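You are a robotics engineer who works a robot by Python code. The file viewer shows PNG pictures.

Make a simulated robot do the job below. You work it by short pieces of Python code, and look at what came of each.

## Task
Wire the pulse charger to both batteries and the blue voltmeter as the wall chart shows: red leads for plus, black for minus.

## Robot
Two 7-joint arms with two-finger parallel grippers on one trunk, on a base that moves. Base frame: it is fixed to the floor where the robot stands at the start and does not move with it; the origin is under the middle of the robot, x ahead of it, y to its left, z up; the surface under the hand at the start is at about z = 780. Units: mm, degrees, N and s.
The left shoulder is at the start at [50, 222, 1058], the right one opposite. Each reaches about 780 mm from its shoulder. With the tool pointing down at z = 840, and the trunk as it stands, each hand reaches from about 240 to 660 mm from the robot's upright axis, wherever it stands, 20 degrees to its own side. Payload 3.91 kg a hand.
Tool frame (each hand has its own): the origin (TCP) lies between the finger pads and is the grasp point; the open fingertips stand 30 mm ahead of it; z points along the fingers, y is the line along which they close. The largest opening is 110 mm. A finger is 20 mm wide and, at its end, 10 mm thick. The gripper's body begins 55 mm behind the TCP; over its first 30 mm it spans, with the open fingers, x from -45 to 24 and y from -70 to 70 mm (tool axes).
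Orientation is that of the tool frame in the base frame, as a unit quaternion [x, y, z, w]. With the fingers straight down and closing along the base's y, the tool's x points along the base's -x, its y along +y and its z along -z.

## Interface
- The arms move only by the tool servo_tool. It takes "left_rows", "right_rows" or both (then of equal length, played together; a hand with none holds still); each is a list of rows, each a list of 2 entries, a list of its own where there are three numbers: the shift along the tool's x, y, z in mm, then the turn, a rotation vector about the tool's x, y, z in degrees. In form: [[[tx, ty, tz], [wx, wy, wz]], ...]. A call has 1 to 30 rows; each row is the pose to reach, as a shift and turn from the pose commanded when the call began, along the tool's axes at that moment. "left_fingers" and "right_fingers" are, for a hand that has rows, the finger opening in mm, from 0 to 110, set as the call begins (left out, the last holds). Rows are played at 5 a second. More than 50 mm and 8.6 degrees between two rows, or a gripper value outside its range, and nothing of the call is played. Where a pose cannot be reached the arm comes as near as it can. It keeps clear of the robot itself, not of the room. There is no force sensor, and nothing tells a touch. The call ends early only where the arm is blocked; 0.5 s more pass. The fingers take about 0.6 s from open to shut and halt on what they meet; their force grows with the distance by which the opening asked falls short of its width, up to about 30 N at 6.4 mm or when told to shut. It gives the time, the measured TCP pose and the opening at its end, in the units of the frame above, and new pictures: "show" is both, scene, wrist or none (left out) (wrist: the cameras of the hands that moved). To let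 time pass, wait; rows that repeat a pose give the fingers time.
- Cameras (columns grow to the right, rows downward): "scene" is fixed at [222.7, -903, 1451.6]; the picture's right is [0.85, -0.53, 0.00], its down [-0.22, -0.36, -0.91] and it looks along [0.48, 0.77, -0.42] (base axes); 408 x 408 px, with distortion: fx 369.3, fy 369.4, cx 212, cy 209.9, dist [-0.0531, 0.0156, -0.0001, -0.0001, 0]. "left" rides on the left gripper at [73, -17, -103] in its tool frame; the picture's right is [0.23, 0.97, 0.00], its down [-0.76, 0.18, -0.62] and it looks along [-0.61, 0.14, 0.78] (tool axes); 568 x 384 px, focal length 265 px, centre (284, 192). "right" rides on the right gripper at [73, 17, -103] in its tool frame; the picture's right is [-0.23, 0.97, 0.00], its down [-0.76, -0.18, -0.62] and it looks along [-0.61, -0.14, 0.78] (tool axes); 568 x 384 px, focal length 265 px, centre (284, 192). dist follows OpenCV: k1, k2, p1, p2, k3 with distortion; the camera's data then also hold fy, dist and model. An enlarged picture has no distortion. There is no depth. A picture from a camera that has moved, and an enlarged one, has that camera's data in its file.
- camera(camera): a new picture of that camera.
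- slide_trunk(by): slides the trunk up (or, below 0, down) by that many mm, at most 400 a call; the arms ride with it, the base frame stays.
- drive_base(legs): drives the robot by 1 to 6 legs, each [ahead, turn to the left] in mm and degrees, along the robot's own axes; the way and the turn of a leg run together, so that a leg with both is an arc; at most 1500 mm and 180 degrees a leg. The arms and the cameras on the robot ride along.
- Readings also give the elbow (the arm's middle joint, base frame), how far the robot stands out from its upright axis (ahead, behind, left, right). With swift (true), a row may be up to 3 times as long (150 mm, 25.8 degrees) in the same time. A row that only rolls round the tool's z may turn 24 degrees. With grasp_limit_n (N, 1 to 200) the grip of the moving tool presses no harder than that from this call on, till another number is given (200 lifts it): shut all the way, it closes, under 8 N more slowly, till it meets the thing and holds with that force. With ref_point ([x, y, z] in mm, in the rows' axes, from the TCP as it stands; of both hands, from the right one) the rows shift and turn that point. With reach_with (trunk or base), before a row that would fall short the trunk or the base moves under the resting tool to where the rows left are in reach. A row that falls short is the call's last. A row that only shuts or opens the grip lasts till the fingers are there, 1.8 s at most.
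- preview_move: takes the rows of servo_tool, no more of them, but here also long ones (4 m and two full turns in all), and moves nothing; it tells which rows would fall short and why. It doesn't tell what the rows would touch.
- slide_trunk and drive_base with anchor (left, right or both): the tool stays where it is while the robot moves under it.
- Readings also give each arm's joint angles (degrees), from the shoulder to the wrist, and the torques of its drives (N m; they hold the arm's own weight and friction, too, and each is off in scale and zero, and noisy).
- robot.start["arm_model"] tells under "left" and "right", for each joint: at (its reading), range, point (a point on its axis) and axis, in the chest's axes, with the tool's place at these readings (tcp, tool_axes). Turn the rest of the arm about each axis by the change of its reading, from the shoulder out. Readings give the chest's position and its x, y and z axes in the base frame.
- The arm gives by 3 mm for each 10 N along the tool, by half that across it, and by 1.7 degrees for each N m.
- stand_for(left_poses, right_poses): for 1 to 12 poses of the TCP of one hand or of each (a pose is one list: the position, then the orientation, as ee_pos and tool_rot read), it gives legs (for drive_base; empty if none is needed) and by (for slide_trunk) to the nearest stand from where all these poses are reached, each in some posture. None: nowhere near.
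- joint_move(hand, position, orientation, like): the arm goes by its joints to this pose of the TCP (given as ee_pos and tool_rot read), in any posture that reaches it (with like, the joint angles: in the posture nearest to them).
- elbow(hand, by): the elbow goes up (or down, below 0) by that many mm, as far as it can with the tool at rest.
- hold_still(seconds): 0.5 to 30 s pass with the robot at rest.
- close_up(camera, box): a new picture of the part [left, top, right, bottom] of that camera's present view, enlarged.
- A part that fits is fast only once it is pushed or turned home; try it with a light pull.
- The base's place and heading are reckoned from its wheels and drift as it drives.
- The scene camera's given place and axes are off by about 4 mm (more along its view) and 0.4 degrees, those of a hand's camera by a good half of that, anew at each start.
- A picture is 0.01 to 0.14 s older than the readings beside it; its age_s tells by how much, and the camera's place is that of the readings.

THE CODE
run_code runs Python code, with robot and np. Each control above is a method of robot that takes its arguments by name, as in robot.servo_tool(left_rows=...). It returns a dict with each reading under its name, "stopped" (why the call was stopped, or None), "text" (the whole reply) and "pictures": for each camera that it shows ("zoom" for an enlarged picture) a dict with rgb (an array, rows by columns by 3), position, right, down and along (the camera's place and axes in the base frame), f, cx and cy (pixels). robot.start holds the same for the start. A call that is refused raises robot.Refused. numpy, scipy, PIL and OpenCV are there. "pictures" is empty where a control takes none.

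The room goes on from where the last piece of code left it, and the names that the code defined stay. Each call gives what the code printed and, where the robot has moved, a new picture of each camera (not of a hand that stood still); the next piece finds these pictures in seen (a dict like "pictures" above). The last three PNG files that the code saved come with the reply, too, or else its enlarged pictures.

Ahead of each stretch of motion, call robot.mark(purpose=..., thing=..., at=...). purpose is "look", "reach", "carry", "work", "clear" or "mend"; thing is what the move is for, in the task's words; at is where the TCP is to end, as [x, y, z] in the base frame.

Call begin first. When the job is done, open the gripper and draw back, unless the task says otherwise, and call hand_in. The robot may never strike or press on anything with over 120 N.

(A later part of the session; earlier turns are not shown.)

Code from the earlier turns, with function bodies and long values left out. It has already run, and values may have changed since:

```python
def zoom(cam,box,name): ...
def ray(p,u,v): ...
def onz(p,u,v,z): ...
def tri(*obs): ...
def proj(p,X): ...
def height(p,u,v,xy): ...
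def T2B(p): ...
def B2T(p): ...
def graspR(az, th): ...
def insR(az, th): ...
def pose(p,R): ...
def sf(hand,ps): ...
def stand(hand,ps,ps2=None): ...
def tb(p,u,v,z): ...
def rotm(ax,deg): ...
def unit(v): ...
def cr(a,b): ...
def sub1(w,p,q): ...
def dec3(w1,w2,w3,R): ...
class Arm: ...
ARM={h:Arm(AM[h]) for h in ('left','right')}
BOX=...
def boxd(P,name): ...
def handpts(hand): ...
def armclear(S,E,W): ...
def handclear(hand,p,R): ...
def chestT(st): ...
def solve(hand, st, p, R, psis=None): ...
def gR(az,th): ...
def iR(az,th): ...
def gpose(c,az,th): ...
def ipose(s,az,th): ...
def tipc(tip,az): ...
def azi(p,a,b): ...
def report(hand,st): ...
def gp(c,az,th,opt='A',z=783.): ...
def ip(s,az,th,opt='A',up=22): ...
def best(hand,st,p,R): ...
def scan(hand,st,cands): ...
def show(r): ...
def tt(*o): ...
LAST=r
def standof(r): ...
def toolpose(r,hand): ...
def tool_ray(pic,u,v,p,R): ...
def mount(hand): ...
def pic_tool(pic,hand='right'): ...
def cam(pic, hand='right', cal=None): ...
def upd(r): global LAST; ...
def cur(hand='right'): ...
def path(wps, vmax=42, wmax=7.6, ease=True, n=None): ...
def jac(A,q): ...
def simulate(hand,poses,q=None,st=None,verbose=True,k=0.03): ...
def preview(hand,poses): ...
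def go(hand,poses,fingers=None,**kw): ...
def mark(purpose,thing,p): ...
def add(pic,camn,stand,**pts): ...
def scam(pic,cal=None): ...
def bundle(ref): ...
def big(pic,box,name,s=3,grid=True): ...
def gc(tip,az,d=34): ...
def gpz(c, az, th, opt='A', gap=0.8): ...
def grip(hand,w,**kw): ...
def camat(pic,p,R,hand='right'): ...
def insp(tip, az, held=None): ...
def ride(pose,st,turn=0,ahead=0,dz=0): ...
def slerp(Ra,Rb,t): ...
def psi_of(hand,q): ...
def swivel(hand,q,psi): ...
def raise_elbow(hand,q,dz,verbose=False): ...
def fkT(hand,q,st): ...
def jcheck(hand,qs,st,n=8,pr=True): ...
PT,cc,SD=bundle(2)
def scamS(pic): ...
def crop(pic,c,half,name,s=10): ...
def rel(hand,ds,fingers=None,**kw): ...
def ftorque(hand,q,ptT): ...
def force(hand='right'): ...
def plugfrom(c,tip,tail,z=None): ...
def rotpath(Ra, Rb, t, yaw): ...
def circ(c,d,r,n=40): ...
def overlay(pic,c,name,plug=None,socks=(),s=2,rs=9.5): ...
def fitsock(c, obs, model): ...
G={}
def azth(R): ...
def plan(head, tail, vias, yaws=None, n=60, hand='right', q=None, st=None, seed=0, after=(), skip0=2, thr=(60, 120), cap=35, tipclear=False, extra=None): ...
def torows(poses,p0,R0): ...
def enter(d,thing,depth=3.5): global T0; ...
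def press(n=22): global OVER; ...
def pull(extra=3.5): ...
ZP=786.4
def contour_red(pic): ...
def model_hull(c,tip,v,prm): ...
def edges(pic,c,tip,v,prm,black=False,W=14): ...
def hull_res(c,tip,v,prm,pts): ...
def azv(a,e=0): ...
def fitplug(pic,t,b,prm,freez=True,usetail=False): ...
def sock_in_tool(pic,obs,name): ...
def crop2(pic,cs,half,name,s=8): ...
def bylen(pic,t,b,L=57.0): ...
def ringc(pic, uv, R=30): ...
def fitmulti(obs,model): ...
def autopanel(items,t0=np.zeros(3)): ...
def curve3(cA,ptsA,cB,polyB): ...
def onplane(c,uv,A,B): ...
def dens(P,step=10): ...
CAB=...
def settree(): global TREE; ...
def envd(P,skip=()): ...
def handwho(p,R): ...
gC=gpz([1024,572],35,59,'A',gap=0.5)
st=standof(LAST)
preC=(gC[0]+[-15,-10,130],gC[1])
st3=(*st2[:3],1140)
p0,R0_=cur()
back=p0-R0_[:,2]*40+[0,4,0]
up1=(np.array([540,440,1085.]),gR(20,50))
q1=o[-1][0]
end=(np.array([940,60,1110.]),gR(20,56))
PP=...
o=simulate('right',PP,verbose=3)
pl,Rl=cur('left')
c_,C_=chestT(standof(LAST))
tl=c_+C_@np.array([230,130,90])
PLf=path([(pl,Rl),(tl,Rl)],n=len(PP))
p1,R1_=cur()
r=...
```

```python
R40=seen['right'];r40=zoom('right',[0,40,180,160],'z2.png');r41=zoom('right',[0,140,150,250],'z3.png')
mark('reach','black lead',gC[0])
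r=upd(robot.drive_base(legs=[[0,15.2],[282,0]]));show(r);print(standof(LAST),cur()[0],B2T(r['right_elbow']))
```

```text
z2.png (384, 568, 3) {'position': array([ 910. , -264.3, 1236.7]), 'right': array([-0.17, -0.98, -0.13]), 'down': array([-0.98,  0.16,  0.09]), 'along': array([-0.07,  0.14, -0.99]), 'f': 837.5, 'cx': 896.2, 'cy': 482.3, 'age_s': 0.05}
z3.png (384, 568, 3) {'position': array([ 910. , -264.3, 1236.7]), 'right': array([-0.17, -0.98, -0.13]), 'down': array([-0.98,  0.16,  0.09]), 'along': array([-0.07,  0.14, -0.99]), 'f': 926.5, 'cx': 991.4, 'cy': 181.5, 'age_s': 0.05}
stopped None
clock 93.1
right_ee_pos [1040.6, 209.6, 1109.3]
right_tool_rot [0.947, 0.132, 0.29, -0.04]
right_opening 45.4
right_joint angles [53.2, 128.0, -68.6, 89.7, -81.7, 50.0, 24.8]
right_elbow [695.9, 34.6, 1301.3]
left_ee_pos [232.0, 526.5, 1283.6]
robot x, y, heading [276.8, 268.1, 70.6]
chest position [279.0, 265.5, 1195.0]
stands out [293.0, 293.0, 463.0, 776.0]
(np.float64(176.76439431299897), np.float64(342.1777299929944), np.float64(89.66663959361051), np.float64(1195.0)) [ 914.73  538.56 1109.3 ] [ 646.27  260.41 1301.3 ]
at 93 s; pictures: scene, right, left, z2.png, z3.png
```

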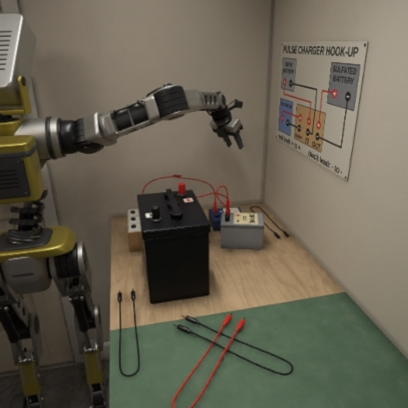

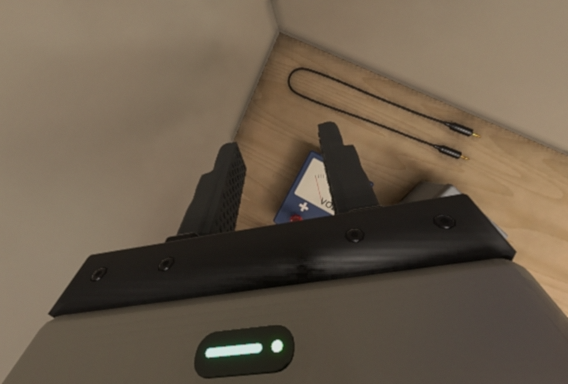

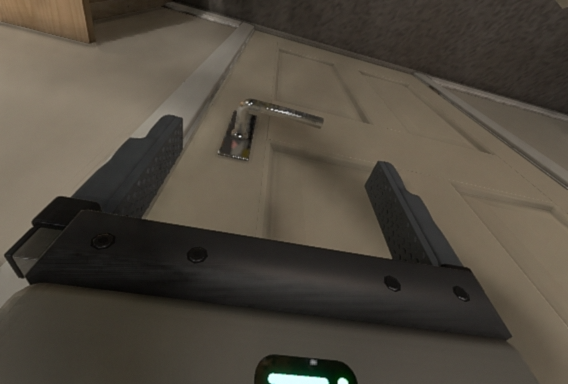

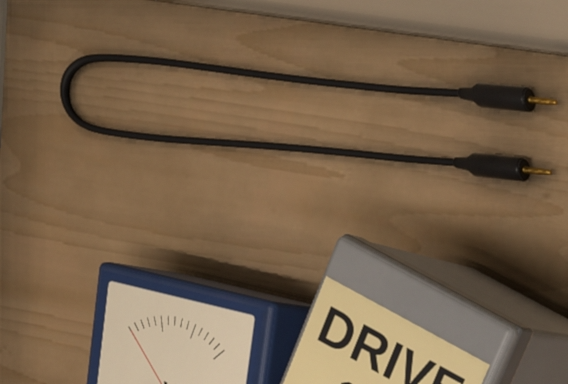

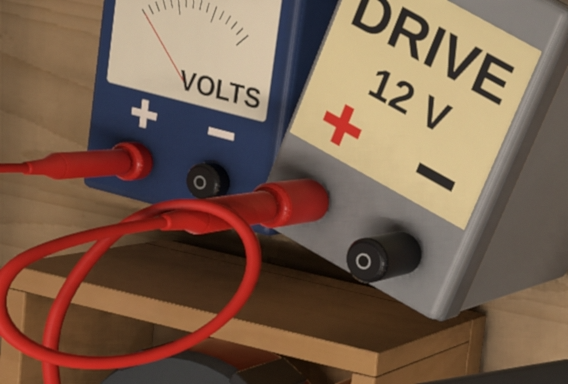

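```python
R42=seen['right'];c=cam(R42);c0=cam(r40)
print('before',[onz(c0,u,v,782.3).round(1) for u,v in[(552,172),(557,101),(64,95),(120,134),(200,141),(300,148)]],onz(c0,104,264,831).round(1),onz(c0,345,236,881).round(1))
r42=zoom('right',[270,50,490,200],'z1.png')
print('corner',onz(c,280,32,780),onz(cam(R40),1,32,780))
```

```text
before [array([1035.2,  316.7,  782.3]), array([1073.7,  318.3,  782.3]), array([1041.3,  632.7,  782.3]), array([1023.1,  593.1,  782.3]), array([1025.4,  539.1,  782.3]), array([1029.3,  473.6,  782.3])] [944.9 540.4 831. ] [974.9 355.2 881. ]
z1.png (384, 568, 3) {'position': array([1048.6,  196.2, 1237.6]), 'right': array([ 0.09, -0.99, -0.13]), 'down': array([-0.99, -0.1 ,  0.09]), 'along': array([-0.1 ,  0.12, -0.99]), 'f': 679.4, 'cx': 38.2, 'cy': 363.5, 'age_s': 0.038}
corner [1105.53  676.72  780.  ] [1105.41  681.39  780.  ]
at 93 s; pictures: z1.png
```

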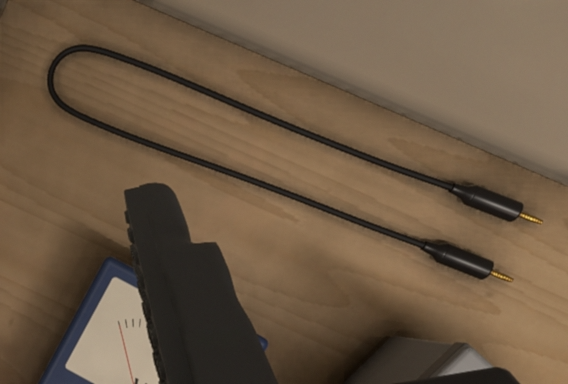

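```python
c=cam(r42)
print('now',[onz(c,u,v,782.3).round(1) for u,v in[(512,280),(542,222),(55,65),(75,114),(110,130),(170,151),(260,183)]],onz(c,108,258,831).round(1))
def shiftscene(d):
    # move the model by the base's drift
    d=np.r_[d[:2],0]
    for k,(lo,hi,an) in list(BOX.items()): BOX[k]=(list(np.array(lo)+d),list(np.array(hi)+d),an)
    for D in(PT,G,CAB):
        for k in D: D[k]=D[k]+d
    settree()
U=onz(c,115,132,782.3)[:2];print(U)
gC=gpz(U,35,59,'A',gap=0.3);preC=(gC[0]+[-10,-7,120],gC[1])
st2=standof(LAST)
P2=path([cur(),(preC[0]+[-30,-10,70],preC[1]),preC]);o2=simulate('right',P2,verbose=3)
st3=(*st2[:3],1140);o3=simulate('right',path([(preC[0]+[0,0,-55],preC[1]),gC]),q=o2[-1][0],st=st3,verbose=1)
```

```text
now [array([1035.1,  313.3,  782.3]), array([1073.4,  314. ,  782.3]), array([1047.7,  631.2,  782.3]), array([1024.3,  606.3,  782.3]), array([1023.6,  580.9,  782.3]), array([1026.2,  539.6,  782.3]), array([1029.7,  478.6,  782.3])] [945.5 545.4 831. ]
[1023.68  577.34]
0 [ 928.  542. 1089.] [ 54. 125. -71.  86. -82.  48.  23.] err 0 0 arm 145 hand 81 lim 22 [ 653.  268. 1292.]
3 [986. 559. 985.] [ 58. 107. -85.  63. -74.  41.  10.] err 0 0 arm 122 hand 63 lim 40 [ 689.  332. 1233.]
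5 [1008.  566.  931.] [ 60.  97. -97.  48. -60.  35.  -1.] err 0 0 arm 110 hand 45 lim 46 [ 697.  374. 1201.]
0 [1011.  568.  857.] [  59.   94. -101.   44.  -53.   33.   -6.] err 0 0 arm 60 hand 42 lim 42 [ 697.  388. 1136.]
1 [1016.  572.  825.] [  55.   86. -107.   34.  -34.   31.  -16.] err 0 0 arm 54 hand 25 lim 32 [ 695.  416. 1113.]
2 [1018.  573.  811.] [  49.   82. -107.   28.  -25.   32.  -22.] err 0 0 arm 42 hand 20 lim 26 [ 692.  430. 1097.]
at 93 s; pictures: none, as the robot has not moved
```

```python
mark('reach','black lead',gC[0])
r=go('right',P2)
if not r['stopped']:
    r=upd(robot.slide_trunk(by=-55));print(cur()[0],standof(LAST),r['right_joint angles'],B2T(r['right_elbow']))
r43=zoom('right',[200,50,400,200],'z1.png');s43=zoom('scene',[170,150,300,260],'z2.png')
```

```text
t 94.6 stop None at [1007.5  568.5  933.4] err [-0.5  2.1  2.2] 0.1 open 45.4 q [57.5, 96.8, -94.4, 47.8, -59.8, 35.5, -1.4] elb [ 695.  375. 1198.] chest z 1195.0
[1007.71  568.01  878.  ] (np.float64(176.10660055296668), np.float64(341.63247100016383), np.float64(89.66123644795297), np.float64(1141.4)) [59.8, 96.9, -96.3, 48.0, -60.5, 35.5, -1.1] [ 698.32  375.37 1146.  ]
z1.png (384, 568, 3) {'position': array([1151.7,  194.6, 1003.7]), 'right': array([ 0.08, -0.99, -0.12]), 'down': array([-0.98, -0.1 ,  0.14]), 'along': array([-0.15,  0.11, -0.98]), 'f': 679.4, 'cx': 243.0, 'cy': 363.5, 'age_s': 0.033}
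z2.png (408, 408, 3) {'position': array([ 222.7, -903. , 1451.6]), 'right': array([ 0.85, -0.53,  0.  ]), 'down': array([-0.22, -0.36, -0.91]), 'along': array([ 0.48,  0.77, -0.42]), 'f': 1154.8, 'cx': 131.5, 'cy': 219.3, 'age_s': 0.051}
at 96 s; pictures: scene, right, left, z1.png, z2.png
```

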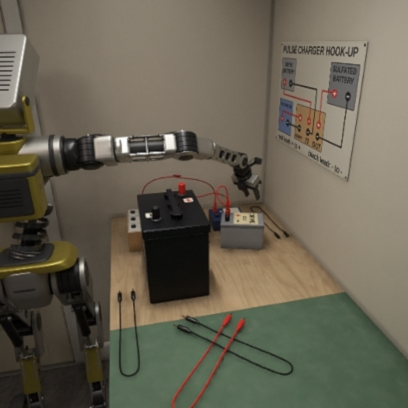

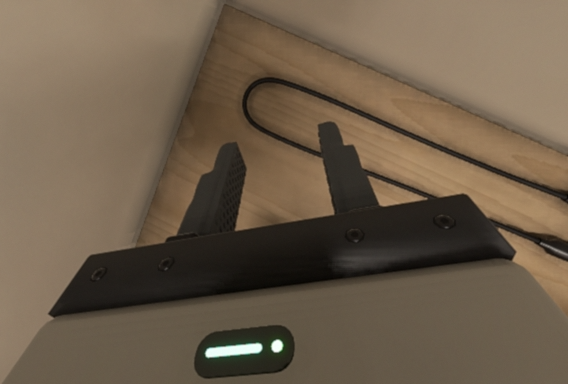

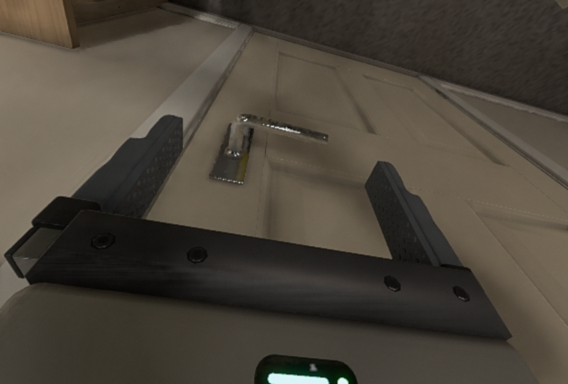

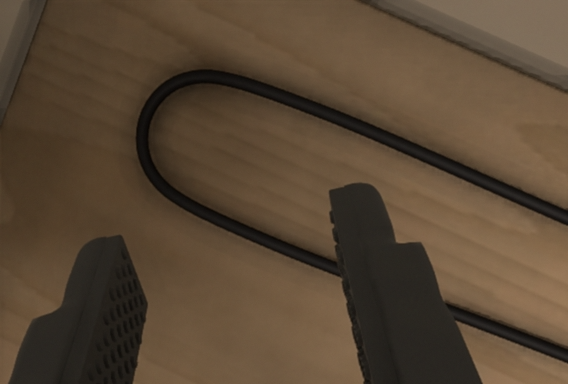

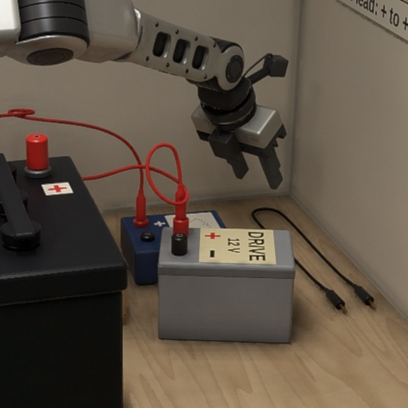

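```python
c=cam(r43);print([onz(c,u,v,782.2).round(1) for u,v in[(143,140),(152,173),(172,196),(200,212),(250,233),(300,254)]])
U=onz(c,178,200,782.2)[:2]
for azg,th in[(35,59),(38,60),(42,60)]:
    gC=gpz(U,azg,th,'A',gap=-0.3);print(U,gC[0],handwho(*gC))
    PP=path([cur(),(gC[0]+[-2,-2,25],gC[1]),gC],vmax=22);o=simulate('right',PP,verbose=9);print(preview('right',PP))
```

```text
[array([1037.9,  629.4,  782.2]), array([1029.4,  622.6,  782.2]), array([1025.2,  613.6,  782.2]), array([1024.2,  602.9,  782.2]), array([1024.6,  585.1,  782.2]), array([1024.9,  567.3,  782.2])]
[1024.85  611.2 ] [1019.22  607.26  810.57] [(15, 'lwall', 15), (33, 'vm', 6)]
0 [1010.  580.  871.] [ 60.  93. -97.  44. -59.  36.  -2.] err 0 0 arm 70 hand 42 lim 42 [ 697.  390. 1138.]
4 [1019.  607.  811.] [ 45.  70. -93.   8. -33.  41. -23.] err 1 0 arm 5 hand 15 lim 6 [ 673.  472. 1056.]
every row is in reach
[1024.85  611.2 ] [1019.86  607.3   810.68] [(17, 'lwall', 15), (31, 'back', 33)]
0 [1011.  580.  871.] [ 60.  93. -97.  43. -58.  36.  -4.] err 0 0 arm 70 hand 42 lim 41 [ 697.  391. 1137.]
4 [1020.  607.  811.] [ 44.  69. -93.   3. -29.  45. -29.] err 6 0 arm 3 hand 17 lim 1 [ 669.  476. 1049.]
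right hand would fall short: row 5 (row 5: the arm is stretched; short by 11.0 mm and 0.0 degrees; the last pose is in reach with the trunk moved by -50.0 mm; with reach_with the robot looks for a place from which the rows are in reach)
[1024.85  611.2 ] [1020.14  606.96  810.68] [(21, 'lwall', 15), (30, 'back', 33)]
0 [1011.  580.  871.] [ 60.  93. -98.  42. -56.  36.  -6.] err 0 0 arm 70 hand 42 lim 40 [ 697.  391. 1137.]
4 [1020.  607.  811.] [ 43.  69. -97.   3. -21.  46. -35.] err 9 0 arm 5 hand 21 lim 1 [ 670.  472. 1048.]
right hand would fall short: row 4, 5 (row 4: the arm is stretched; short by 9.0 mm and 0.0 degrees; the last pose is in reach with the trunk moved by -50.0 mm; with reach_with the robot looks for a place from which the rows are in reach)
at 96 s; pictures: scene
```

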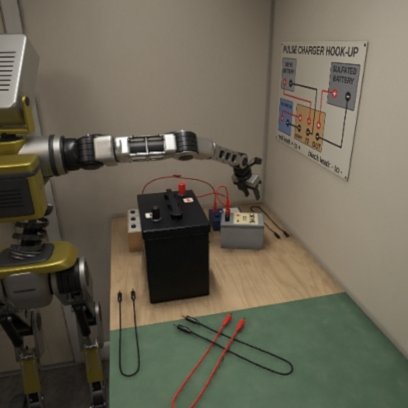

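```python
U=np.array([1024.6,585.]);gC=gpz(U,35,58,'A',gap=-0.3);print(gC[0],handwho(*gC))
PP=path([cur(),(gC[0]+[-2,-2,25],gC[1]),gC],vmax=22);o=simulate('right',PP,verbose=9);print(preview('right',PP))
T0=np.array(LAST['right_joint torques']);HELD=dict(tip=np.array([-10.,0,30]),dir=np.array([0,0,1.]))
mark('reach','black lead',gC[0])
r=go('right',PP);print(force())
r44=zoom('right',[200,90,380,220],'z1.png');s44=zoom('scene',[205,165,285,245],'z2.png')
```

```text
[1018.52  580.75  810.44] [(21, 'vm', 6), (36, 'back', 33)]
0 [1010.  571.  868.] [ 59.  94. -98.  45. -57.  34.  -3.] err 0 0 arm 66 hand 43 lim 43 [ 697.  384. 1141.]
4 [1019.  581.  810.] [  46.   81. -103.   27.  -26.   31.  -21.] err 0 0 arm 36 hand 21 lim 25 [ 690.  433. 1092.]
every row is in reach
t 97.2 stop None at [1018.   579.5  810.3] err [-0.5 -1.2 -0.1] 0.2 open 45.4 q [47.2, 81.2, -103.8, 27.0, -26.2, 31.4, -21.2] elb [ 689.  434. 1092.] chest z 1141.4
-7.6
z1.png (384, 568, 3) {'position': array([1163.7,  200.2,  936. ]), 'right': array([ 0.08, -0.99, -0.12]), 'down': array([-0.99, -0.1 ,  0.13]), 'along': array([-0.14,  0.11, -0.98]), 'f': 783.9, 'cx': 266.3, 'cy': 301.3, 'age_s': 0.042}
z2.png (408, 408, 3) {'position': array([ 222.7, -903. , 1451.6]), 'right': array([ 0.85, -0.53,  0.  ]), 'down': array([-0.22, -0.36, -0.91]), 'along': array([ 0.48,  0.77, -0.42]), 'f': 1877.4, 'cx': 35.6, 'cy': 228.9, 'age_s': 0.027}
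at 97 s; pictures: scene, right, z1.png, z2.png
```

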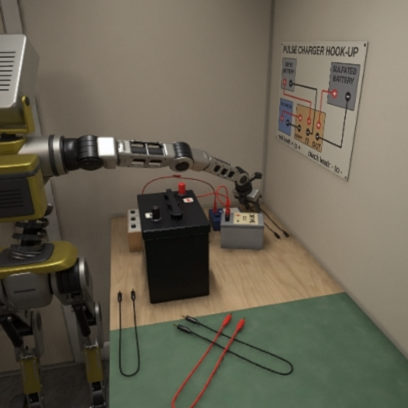

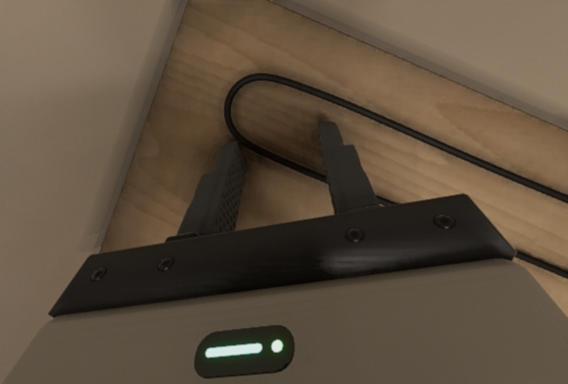

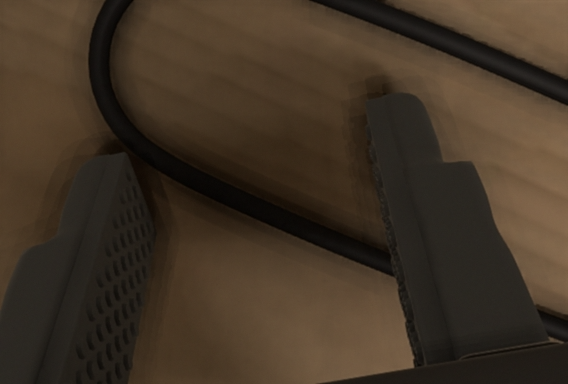

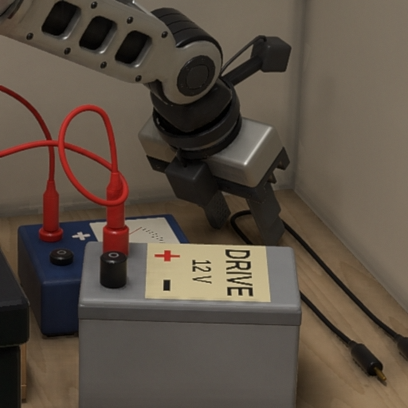

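```python
T0=np.array(LAST['right_joint torques'])
r=rel('right',[[0,0,-3.5],[0,0,-3.5]]);print(force())
r45=zoom('right',[200,90,380,220],'z1.png')
```

```text
t 97.7 stop None moved [ 0.1 -0.4 -0.1] at [1018.1  579.1  810.2] open 45.8 tq [0.98, 14.43, 1.11, -2.19, -0.07, -0.15, -0.07]
5.9
z1.png (384, 568, 3) {'position': array([1164.4,  201.1,  936.8]), 'right': array([ 0.08, -0.99, -0.12]), 'down': array([-0.99, -0.1 ,  0.12]), 'along': array([-0.13,  0.11, -0.99]), 'f': 783.9, 'cx': 266.3, 'cy': 301.3, 'age_s': 0.043}
at 98 s; pictures: scene, z1.png
```

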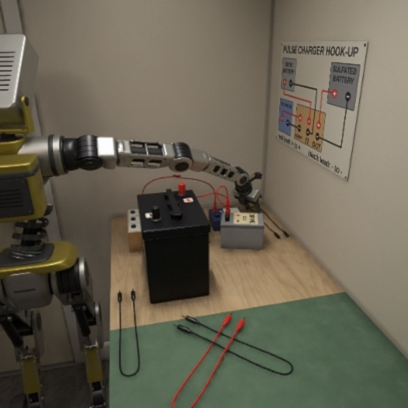

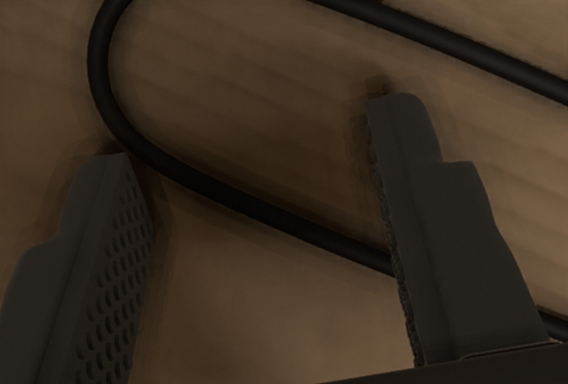

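```python
r=rel('right',[[0,0,2.7],[0,0,2.7],[0,0,2.7],[0,0,2.7]],fingers=0);print(force())
r46=zoom('right',[200,90,380,220],'z1.png')
```

```text
t 98.6 stop None moved [0.  1.7 0.5] at [1018.2  580.8  810.7] open 2.3 tq [1.65, 13.84, 1.79, -2.92, 0.07, -0.37, 0.0]
5.4
z1.png (384, 568, 3) {'position': array([1163.1,  202.1,  937.1]), 'right': array([ 0.08, -0.99, -0.11]), 'down': array([-0.99, -0.1 ,  0.13]), 'along': array([-0.14,  0.1 , -0.99]), 'f': 783.9, 'cx': 266.3, 'cy': 301.3, 'age_s': 0.044}
at 99 s; pictures: scene, right, z1.png
```

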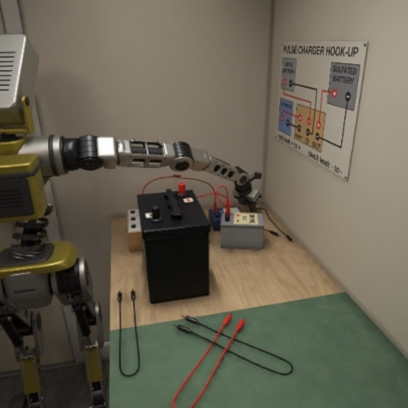

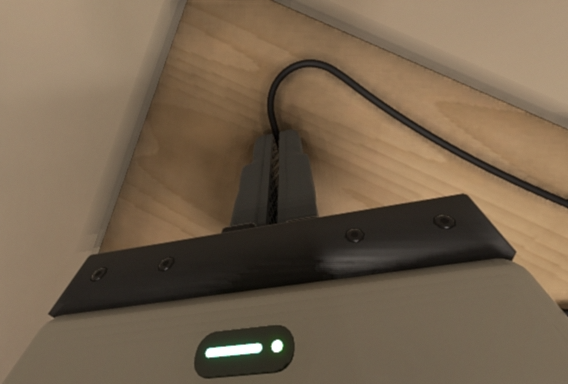

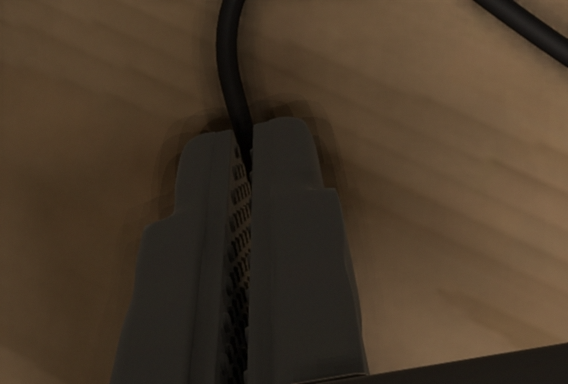

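```python
mark('carry','black lead',[930,-150,815])
r=upd(robot.slide_trunk(by=85));print(cur()[0],r['right_opening'],standof(LAST))
if r['right_opening']>1.2:
    p0,R0_=cur();top=(np.array([985,510,1250.]),gR(25,58))
    PP=path([(p0,R0_),(np.array([1000,545,1050.]),gR(31,58)),top],vmax=28);o=simulate('right',PP,verbose=4)
    if min(x[5] for x in o)>2 and min(x[3] for x in o)>30: r=go('right',PP)
s47=zoom('scene',[170,60,340,260],'z2.png')
```

```text
[1018.19  581.16  893.2 ] 2.3 (np.float64(176.2992608138762), np.float64(341.3817081164145), np.float64(89.66123644795297), np.float64(1222.7))
0 [1016.  577.  908.] [  53.   86. -104.   35.  -38.   30.  -14.] err 0 0 arm 106 hand 39 lim 33 [ 694.  417. 1194.]
4 [1004.  554. 1009.] [ 59. 104. -87.  57. -73.  40.  10.] err 0 0 arm 127 hand 51 lim 43 [ 692.  342. 1252.]
8 [ 995.  533. 1110.] [ 55. 114. -69.  64. -81.  55.  15.] err 0 0 arm 143 hand 61 lim 33 [ 678.  308. 1287.]
12 [ 987.  516. 1213.] [ 48. 118. -50.  60. -83.  69.  15.] err 0 0 arm 153 hand 70 lim 29 [ 669.  304. 1316.]
14 [ 985.  510. 1250.] [ 43. 119. -41.  56. -83.  74.  14.] err 0 0 arm 156 hand 72 lim 28 [ 666.  310. 1329.]
t 104.0 stop None at [ 985.5  507.7 1250.6] err [ 0.5 -2.3  0.6] 0.3 open 2.6 q [43.8, 118.8, -42.1, 56.4, -82.5, 74.3, 13.1] elb [ 664.  310. 1333.] chest z 1227.5
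z2.png (408, 408, 3) {'position': array([ 222.7, -903. , 1451.6]), 'right': array([ 0.85, -0.53,  0.  ]), 'down': array([-0.22, -0.36, -0.91]), 'along': array([ 0.48,  0.77, -0.42]), 'f': 744.0, 'cx': 115.8, 'cy': 306.2, 'age_s': 0.042}
at 104 s; pictures: scene, right, left, z2.png
```

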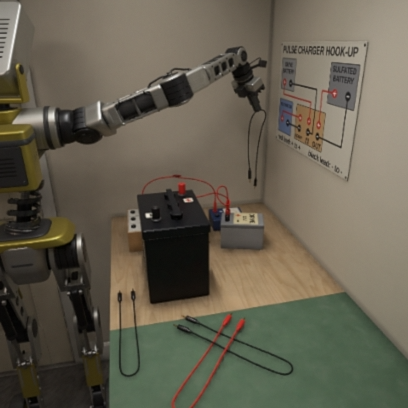

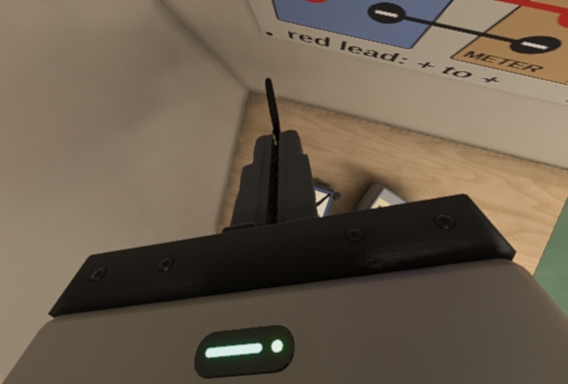

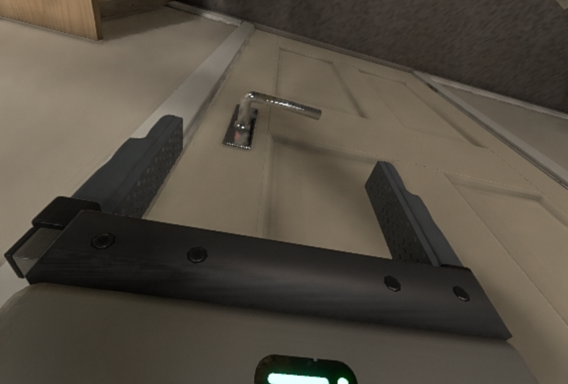

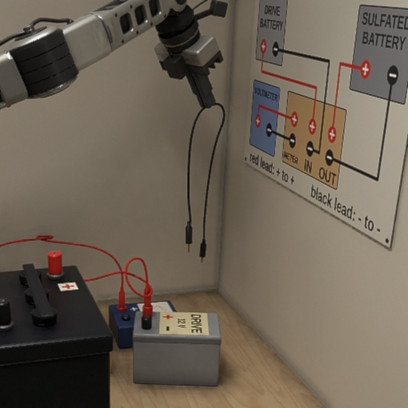

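```python
p,R=cur();cs=scamS(s47);gp_=p+R@[-8,0,29];hx=azv(25)
print(gp_,[onplane(cs,uv,gp_,gp_+hx*100).round() for uv in[(189,251),(202,262),(189,222),(204,238),(224,115),(195,125)]])
def sc(st_,pose,psis=[-20,-35,-50,-65]):
    s=solve('right',st_,*pose,psis=psis);s=[x for x in s if x[3]>4]
    return (round(s[0][4]),int(s[0][1]),round(s[0][2][3])) if s else None
for b0 in(20,60,100,140):
  for z in(1227,1180):
    s_=(176,b0,90,z)
    print(s_,'lay',sc(s_,gpz([920,-110],15,58,gap=15)),'pick',[sc(s_,gpz(c,a,48)) for c,a in[([840,150],100),([830,100],100),([850,200],90),([850,150],75)]],'VM-',[sc(s_,ip(PT['VMm'],a,48,'A',19)) for a in(-25,-15,-5)],'MET-',[sc(s_,ip(G['METm'],a,72,'B',19),[-50,-65,-80]) for a in(0,20)])
print([handwho(*ip(PT['VMm'],a,48,'A',19)) for a in(-35,-25,-15,-5)])
```

```text
[ 993.19  511.43 1221.75] [array([965., 498., 952.]), array([1000.,  514.,  920.]), array([ 962.,  497., 1011.]), array([1002.,  515.,  969.]), array([1035.,  531., 1203.]), array([ 967.,  499., 1193.])]
(176, 20, 90, 1227) lay (152, -50, 61) pick [(55, -65, 52), None, (32, -65, 59), None] VM- [None, (5, -35, 31), (18, -50, 48)] MET- [(101, -50, 53), (70, -65, 77)]
(176, 20, 90, 1180) lay (123, -35, 69) pick [(62, -65, 62), (92, -65, 62), (37, -65, 68), (52, -65, 79)] VM- [(-10, -35, 18), (5, -50, 44), (16, -50, 57)] MET- [(100, -50, 63), (89, -50, 86)]
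(176, 60, 90, 1227) lay (131, -50, 53) pick [(42, -65, 48), None, (22, -65, 58), None] VM- [(-10, -35, 36), (5, -50, 52), (19, -50, 62)] MET- [(101, -50, 68), (109, -50, 87)]
(176, 60, 90, 1180) lay None pick [(49, -65, 59), (77, -65, 58), (26, -65, 68), (43, -65, 77)] VM- [(-10, -50, 47), (5, -50, 60), (19, -50, 70)] MET- [(101, -50, 76), (101, -50, 95)]
(176, 100, 90, 1227) lay None pick [(27, -65, 43), (49, -65, 39), None, (28, -65, 64)] VM- [(-10, -50, 54), (5, -50, 65), (19, -50, 74)] MET- [(101, -50, 79), (124, -50, 96)]
(176, 100, 90, 1180) lay None pick [(34, -65, 55), (58, -65, 52), (13, -65, 65), (32, -50, 73)] VM- [(-10, -50, 62), (5, -50, 72), (13, -65, 80)] MET- [(101, -50, 87), (117, -50, 104)]
(176, 140, 90, 1227) lay (58, -65, 22) pick [(11, -65, 35), (20, -65, 26), None, (18, -65, 59)] VM- [(-10, -50, 67), (5, -50, 75), (19, -50, 83)] MET- [(101, -50, 89), None]
(176, 140, 90, 1180) lay None pick [(18, -65, 49), (31, -65, 43), (10, -50, 62), (22, -50, 69)] VM- [(-10, -50, 74), (5, -65, 82), (18, -65, 89)] MET- [None, None]
[[(-41, 'cab', 0), (4, 'wheel', 33)], [(-19, 'cab', 0), (1, 'wheel', 33)], [(0, 'cab', 0), (1, 'wheel', 33)], [(1, 'wheel', 33), (10, 'cab', 0)]]
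at 104 s; pictures: none, as the robot has not moved
```

```python
mark('carry','black lead',[920,-100,830])
r=upd(robot.drive_base(legs=[[-290,0]]));print(r['stopped'],standof(LAST),cur()[0],r['right_opening'])
p0,R0_=cur();Rl_=gR(12,58);off=Rl_@np.array([-8,0,29.]);dirn=azv(-78);td=np.array([850,188,780.])
wps=[(p0,R0_),(td+[8,8,330]-off,Rl_)]
for ang,rad in[(15,292),(35,283),(55,283),(72,288)]:
    wps.append((td+dirn*rad*np.sin(np.radians(ang))+[0,0,rad*np.cos(np.radians(ang))]-off,Rl_))
wps.append((td+dirn*305+[0,0,22]-off,Rl_))
PP=path(wps,vmax=26);o=simulate('right',PP,verbose=3);print(len(PP),preview('right',PP))
```

```text
None (np.float64(173.68254760376584), np.float64(51.88855999028698), np.float64(89.777236978465), np.float64(1226.2)) [ 983.23  220.04 1251.4 ] 2.6
0 [ 964.  220. 1241.] [ 48. 122. -48.  66. -83.  72.  20.] err 0 0 arm 157 hand 93 lim 25 [ 656.    1. 1333.]
3 [ 886.  213. 1190.] [ 56. 134. -61.  96. -89.  66.  44.] err 0 0 arm 162 hand 172 lim 13 [ 623.  -54. 1343.]
6 [ 850.  197. 1145.] [ 58. 138. -69. 109. -96.  63.  60.] err 0 0 arm 164 hand 141 lim 9 [ 609.  -73. 1341.]
9 [ 854.  143. 1106.] [  65.  144.  -81.  112. -100.   56.   56.] err 0 0 arm 164 hand 129 lim 3 [ 587. -105. 1327.]
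12 [ 865.   74. 1070.] [  70.  147.  -92.  109. -101.   48.   46.] err 27 3 arm 164 hand 116 lim 0 [ 574. -124. 1307.]
15 [ 878.   13. 1029.] [  67.  147. -104.  102.  -94.   34.   36.] err 39 5 arm 144 hand 103 lim 0 [ 574. -122. 1315.]
18 [889. -39. 974.] [  68.  147. -118.   92.  -83.   21.   22.] err 6 1 arm 143 hand 97 lim 0 [ 572. -126. 1306.]
21 [897. -76. 909.] [  82.  146. -127.   80.  -77.   19.    7.] err 0 0 arm 145 hand 121 lim 1 [ 575. -137. 1248.]
24 [ 904. -108.  841.] [ 100.  147. -132.   63.  -73.   22.  -12.] err 0 0 arm 143 hand 76 lim 0 [ 570. -134. 1169.]
25 [ 905. -112.  831.] [ 103.  147. -132.   60.  -72.   23.  -16.] err 0 0 arm 140 hand 66 lim 0 [ 570. -131. 1157.]
26 right hand would fall short: row 17, 18, 19, 20, 21, 22, 23, 24, 25, 26 (row 17: joint 1, 2, 5 at its end (1 is at the shoulder); short by 18.0 mm and 0.0 degrees; another posture of the arm reaches the last pose; with reach_with the robot looks for a place from which the rows are in reach)
at 107 s; pictures: scene, right, left
```

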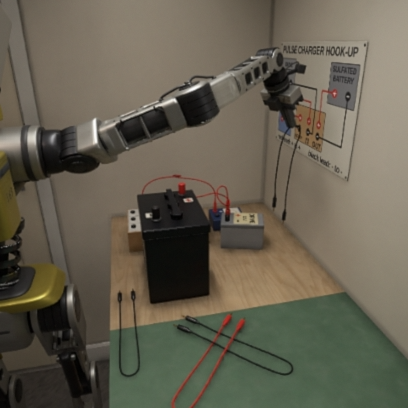

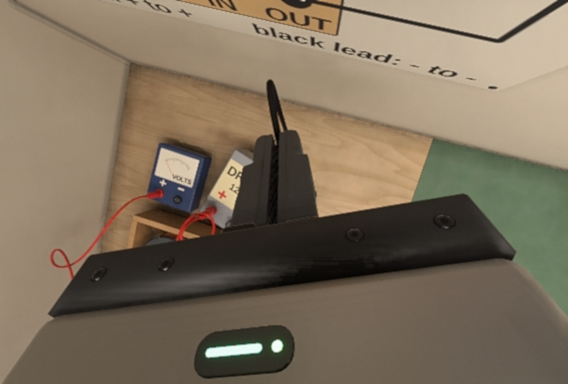

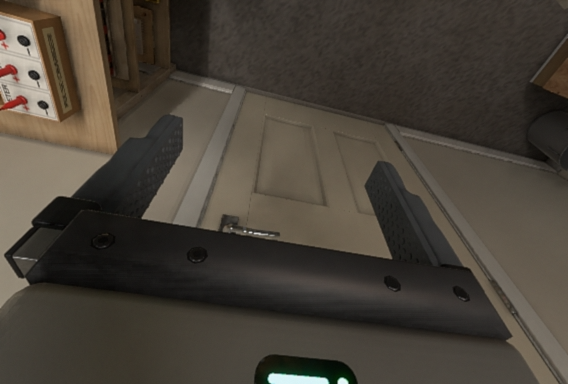

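```python
st=standof(LAST)
def laypath(td,da,ha,th,dz):
    Rl_=gR(ha,th);off=Rl_@np.array([-8,0,29.]);dirn=azv(da);td=np.array(td,float)
    wps=[(p0+[0,0,dz],R0_),(td+[10,4,325]-off,Rl_)]
    for ang,rad in[(15,292),(35,283),(55,283),(72,288)]:
        wps.append((td+dirn*rad*np.sin(np.radians(ang))+[0,0,rad*np.cos(np.radians(ang))]-off,Rl_))
    wps.append((td+dirn*303+[0,0,22]-off,Rl_))
    return path(wps,vmax=26)
for td,da,ha,th,dz in[((840,215,780),-68,5,65,0),((840,215,780),-68,5,65,-60),((850,215,780),-72,0,70,-60),((835,210,780),-62,10,62,-60),((860,215,780),-75,0,72,-70)]:
    PP=laypath(td,da,ha,th,dz);o=simulate('right',PP,st=(*st[:3],st[3]+dz),verbose=0)
    print(td,da,ha,th,dz,'maxJ2',round(max(x[0][1] for x in o)),'lim',round(min(x[5] for x in o)),'arm',round(min(x[3] for x in o)),'err',round(max(x[1] for x in o)),o[-1][0].round(),PP[-1][0].round())
```

```text
(840, 215, 780) -68 5 65 0 maxJ2 141 lim 6 arm 109 err 0 [ 110.  135. -132.   48.  -84.   35.    2.] [949. -66. 832.]
(840, 215, 780) -68 5 65 -60 maxJ2 144 lim 3 arm 92 err 0 [ 100.  138. -120.   59.  -89.   41.    9.] [949. -66. 832.]
(850, 215, 780) -72 0 70 -60 maxJ2 142 lim 5 arm 92 err 0 [  98.  136. -121.   57.  -86.   46.   13.] [941. -73. 832.]
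(835, 210, 780) -62 10 62 -60 maxJ2 144 lim 3 arm 82 err 0 [ 107.  137. -118.   52.  -88.   42.   -3.] [971. -59. 831.]
(860, 215, 780) -75 0 72 -70 maxJ2 141 lim 6 arm 87 err 0 [  97.  137. -119.   57.  -84.   49.   11.] [937. -78. 832.]
at 107 s; pictures: none, as the robot has not moved
```

```python
PP=laypath((843,210,780),-70,5,66,0);o=simulate('right',PP,verbose=0);print(round(min(x[5] for x in o)),preview('right',PP))
txt=preview('right',PP)
if 'every row' in txt:
    mark('carry','black lead',PP[-1][0])
    r=go('right',PP)
s48=zoom('scene',[205,215,345,335],'z2.png')
```

```text
5 every row is in reach
t 114.3 stop None at [942.  -74.8 830. ] err [-0.1  0.3 -1.7] 0.2 open 2.7 q [108.1, 135.7, -132.4, 49.7, -81.4, 35.2, 1.7] elb [ 616.  -89. 1149.] chest z 1223.8
z2.png (408, 408, 3) {'position': array([ 222.7, -903. , 1451.6]), 'right': array([ 0.85, -0.53,  0.  ]), 'down': array([-0.22, -0.36, -0.91]), 'along': array([ 0.48,  0.77, -0.42]), 'f': 1063.4, 'cx': 20.1, 'cy': 14.2, 'age_s': 0.052}
at 114 s; pictures: scene, right, z2.png
```

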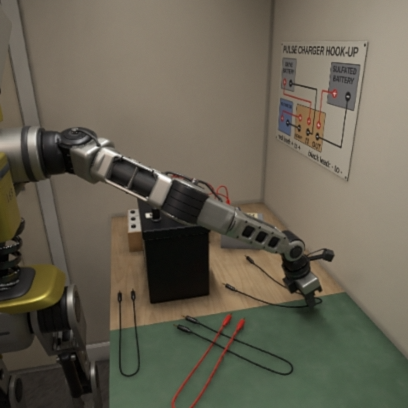

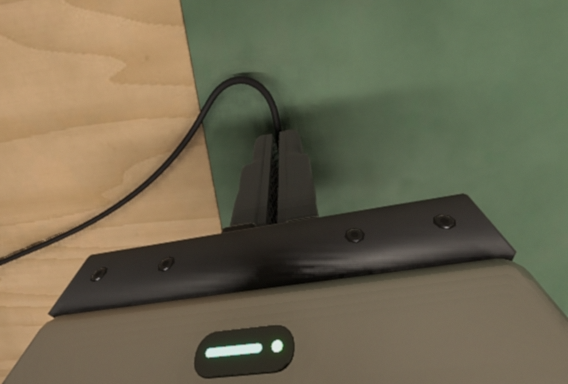

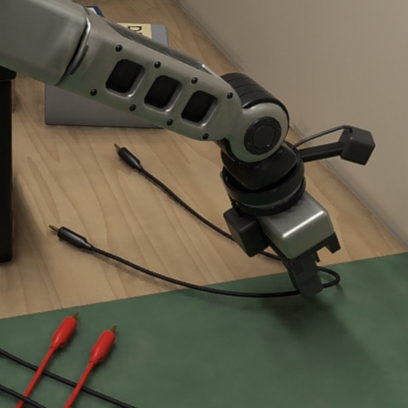

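```python
cs=scamS(s48);P1=plugfrom(cs,(50,226),(92,247));P2_=plugfrom(cs,(115,146),(140,168));print(P1,P2_)
st=standof(LAST)
for z in(1224,1185):
  s_=(*st[:3],z)
  for tip,az,_ in(P1,P2_):
    print(z,tip.round(),[(th,d,sc(s_,gpz(gc(tip,az),az+d,th),[-35,-50,-65,-80]),handwho(*gpz(gc(tip,az),az+d,th))[0][:2]) for th in(48,) for d in(0,-15,-25)])
```

```text
(array([752.27, 105.53]), np.float64(125.21971016616222), np.float64(55.335739110913316)) (array([870.07, 240.33]), np.float64(103.2466654555609), np.float64(53.95010364067956))
1224 [752. 106.] [(48, 0, (69, -80, 50), (40, 'table')), (48, -15, (87, -65, 60), (38, 'big')), (48, -25, None, (26, 'big'))]
1224 [870. 240.] [(48, 0, (21, -35, 23), (40, 'table')), (48, -15, (25, -65, 49), (40, 'table')), (48, -25, (12, -80, 59), (40, 'table'))]
1185 [752. 106.] [(48, 0, (79, -65, 59), (40, 'table')), (48, -15, (89, -50, 68), (38, 'big')), (48, -25, (93, -50, 75), (26, 'big'))]
1185 [870. 240.] [(48, 0, (18, -65, 40), (40, 'table')), (48, -15, (22, -80, 58), (40, 'table')), (48, -25, (17, -80, 67), (40, 'table'))]
at 114 s; pictures: none, as the robot has not moved
```

```python
tip,az,_=P1;g=gpz(gc(tip,az),az-6,47,'A',gap=1.2);pre=(g[0]+[6,-10,62],g[1])
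p0,R0_=cur()
PP=plan([(p0,R0_),(p0+[-8,0,40],R0_)],[pre],[([820,-60,880],[920,40,930])],yaws=[az-6-5],after=[g],n=30,thr=(55,90),skip0=1)
print(preview('right',PP+[g]))
mark('clear','black lead',p0+[-8,0,40])
r=grip('right',30)
mark('reach','black lead',g[0])
r=go('right',PP)
r49=zoom('right',[215,70,365,190],'z1.png');s49=zoom('scene',[205,215,345,335],'z2.png')
```

```text
86 {'N': 18, 'yaw': 114, 'arm': 76, 'hand': 81, 'tip': 81, 'lim': 3, 'err': np.float64(0.0), 'psi': -90, 'q': [125.0, 143.0, -127.0, 52.0, -63.0, 81.0, -121.0]}
85 {'N': 18, 'yaw': 114, 'arm': 76, 'hand': 77, 'tip': 78, 'lim': 3, 'err': np.float64(0.0), 'psi': -90, 'q': [125.0, 143.0, -127.0, 52.0, -64.0, 81.0, -121.0]}
85 {'N': 18, 'yaw': 114, 'arm': 76, 'hand': 75, 'tip': 78, 'lim': 2, 'err': np.float64(0.0), 'psi': -90, 'q': [125.0, 143.0, -127.0, 52.0, -64.0, 82.0, -121.0]}
[([942.0, -75.0, 830.0], [5.0, 66.0]), ([934.0, -75.0, 870.0], [5.0, 66.0]), ([913.0, -49.0, 916.0], [58.0, 71.0]), ([784.0, 56.0, 872.0], [119.0, 47.0])]
every row is in reach
open 29.7 [942.06 -74.86 829.9 ] None
t 119.1 stop None at [784.7  56.8 874.1] err [0.4 0.5 2.1] 0.4 open 29.7 q [116.4, 145.1, -116.8, 62.0, -62.9, 85.9, -113.9] elb [ 581. -104. 1111.] chest z 1223.6
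z1.png (384, 568, 3) {'position': array([ 778.5, -216.6, 1000.1]), 'right': array([ 0.99,  0.01, -0.15]), 'down': array([-0.  , -1.  , -0.07]), 'along': array([-0.15,  0.07, -0.99]), 'f': 849.3, 'cx': 264.8, 'cy': 390.4, 'age_s': 0.029}
z2.png (408, 408, 3) {'position': array([ 222.7, -903. , 1451.6]), 'right': array([ 0.85, -0.53,  0.  ]), 'down': array([-0.22, -0.36, -0.91]), 'along': array([ 0.48,  0.77, -0.42]), 'f': 1063.4, 'cx': 20.1, 'cy': 14.2, 'age_s': 0.047}
at 119 s; pictures: scene, right, z1.png, z2.png
```

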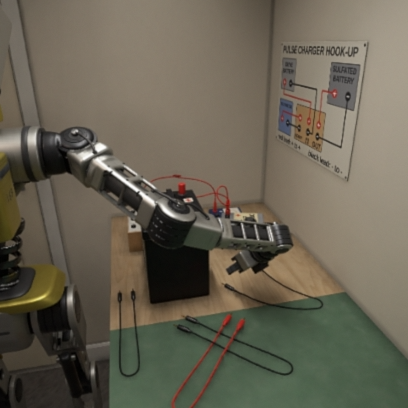

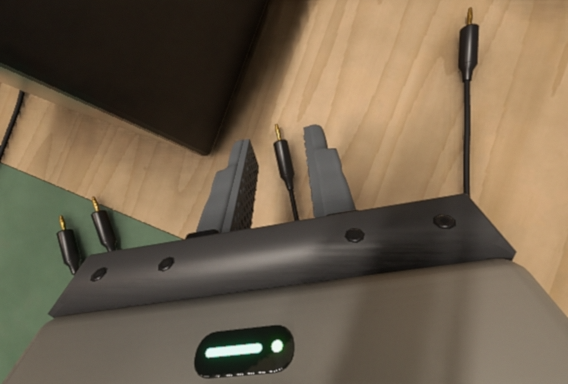

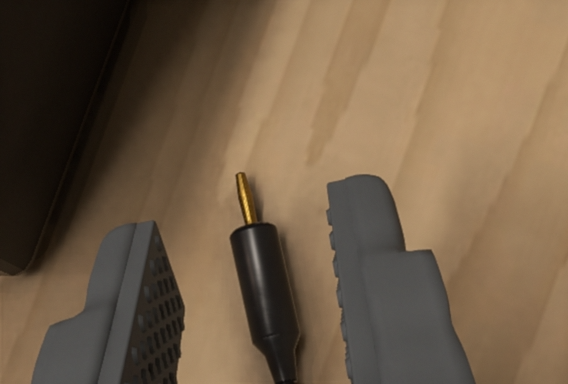

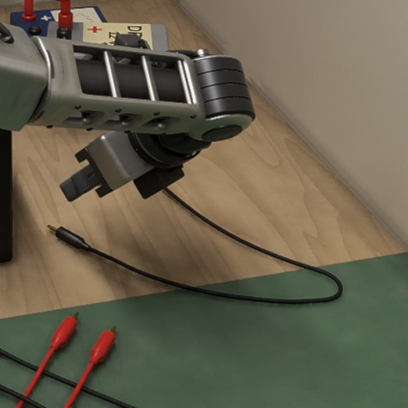

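```python
R49=seen['right'];c=cam(R49);print('BB',onz(c,94,197,ZP),onz(c,62,216,ZP),PT['BB2'],PT['BB1'],'far',plugfrom(c,(471,8),(467,80)))
tip,az,L=plugfrom(cam(r49),(240,174),(286,380));print(tip,az,L,tip-P1[0])
g=gpz(gc(tip,az,34),az-4,47,'A',gap=0.8);print(g[0],handwho(*g))
PP=path([cur(),(g[0]+[1,-2,22],g[1]),g],vmax=22);o=simulate('right',PP,verbose=9);print(preview('right',PP))
mark('reach','black lead',g[0])
r=go('right',PP)
r50=zoom('right',[228,90,358,200],'z1.png')
```

```text
BB [605.23  -8.99 786.4 ] [579.77 -36.72 786.4 ] [607.25  -8.98 786.99] [580.45 -37.43 786.64] far (array([864.36, 236.51]), np.float64(104.0440823480721), np.float64(57.96992890236631))
[747.14 104.94] 121.97543923067522 56.14277482245673 [-5.13 -0.59]
[771.31  64.49 809.56] [(39, 'table', 0), (48, 'big', 15)]
0 [781.  58. 865.] [ 117.  146. -118.   62.  -63.   84. -114.] err 0 0 arm 97 hand 59 lim 1 [ 579. -105. 1109.]
4 [771.  64. 810.] [ 123.  145. -127.   56.  -63.   80. -119.] err 0 0 arm 82 hand 39 lim 2 [ 580.  -89. 1084.]
every row is in reach
t 120.5 stop None at [772.6  63.2 809.1] err [ 1.2 -1.3 -0.5] 0.3 open 29.7 q [124.7, 145.7, -125.0, 55.7, -65.9, 80.9, -118.8] elb [ 578.  -90. 1082.] chest z 1223.6
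z1.png (384, 568, 3) {'position': array([ 768.4, -204.3,  934.3]), 'right': array([ 0.99, -0.01, -0.15]), 'down': array([-0.02, -1.  , -0.06]), 'along': array([-0.15,  0.07, -0.99]), 'f': 926.5, 'cx': 252.6, 'cy': 356.1, 'age_s': 0.031}
at 120 s; pictures: scene, right, z1.png
```

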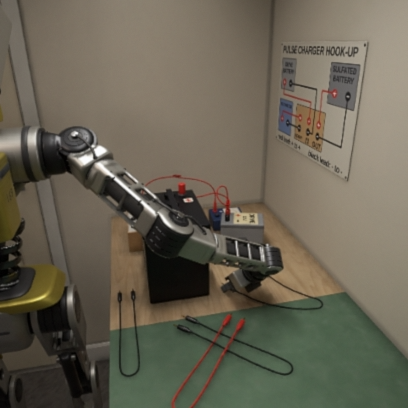

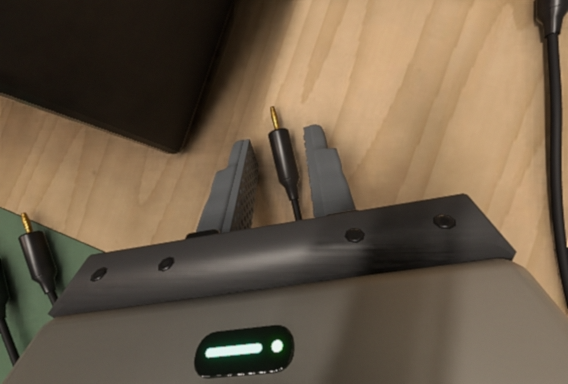

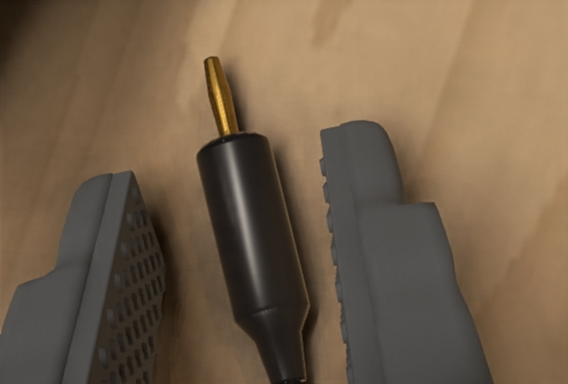

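```python
r50=zoom('right',[218,98,368,212],'z1.png')
r=grip('right',0)
r51=zoom('right',[228,90,358,186],'z2.png')
```

```text
z1.png (384, 568, 3) {'position': array([ 768.4, -204.3,  934.3]), 'right': array([ 0.99, -0.01, -0.15]), 'down': array([-0.02, -1.  , -0.06]), 'along': array([-0.15,  0.07, -0.99]), 'f': 894.0, 'cx': 253.7, 'cy': 316.6, 'age_s': 0.031}
open 11.2 [770.74  61.7  809.2 ] None
z2.png (384, 568, 3) {'position': array([ 768.2, -204.8,  934.3]), 'right': array([ 0.99, -0.01, -0.15]), 'down': array([-0.02, -1.  , -0.06]), 'along': array([-0.15,  0.07, -0.99]), 'f': 1061.6, 'cx': 248.0, 'cy': 408.0, 'age_s': 0.048}
at 121 s; pictures: scene, right, z1.png, z2.png
```

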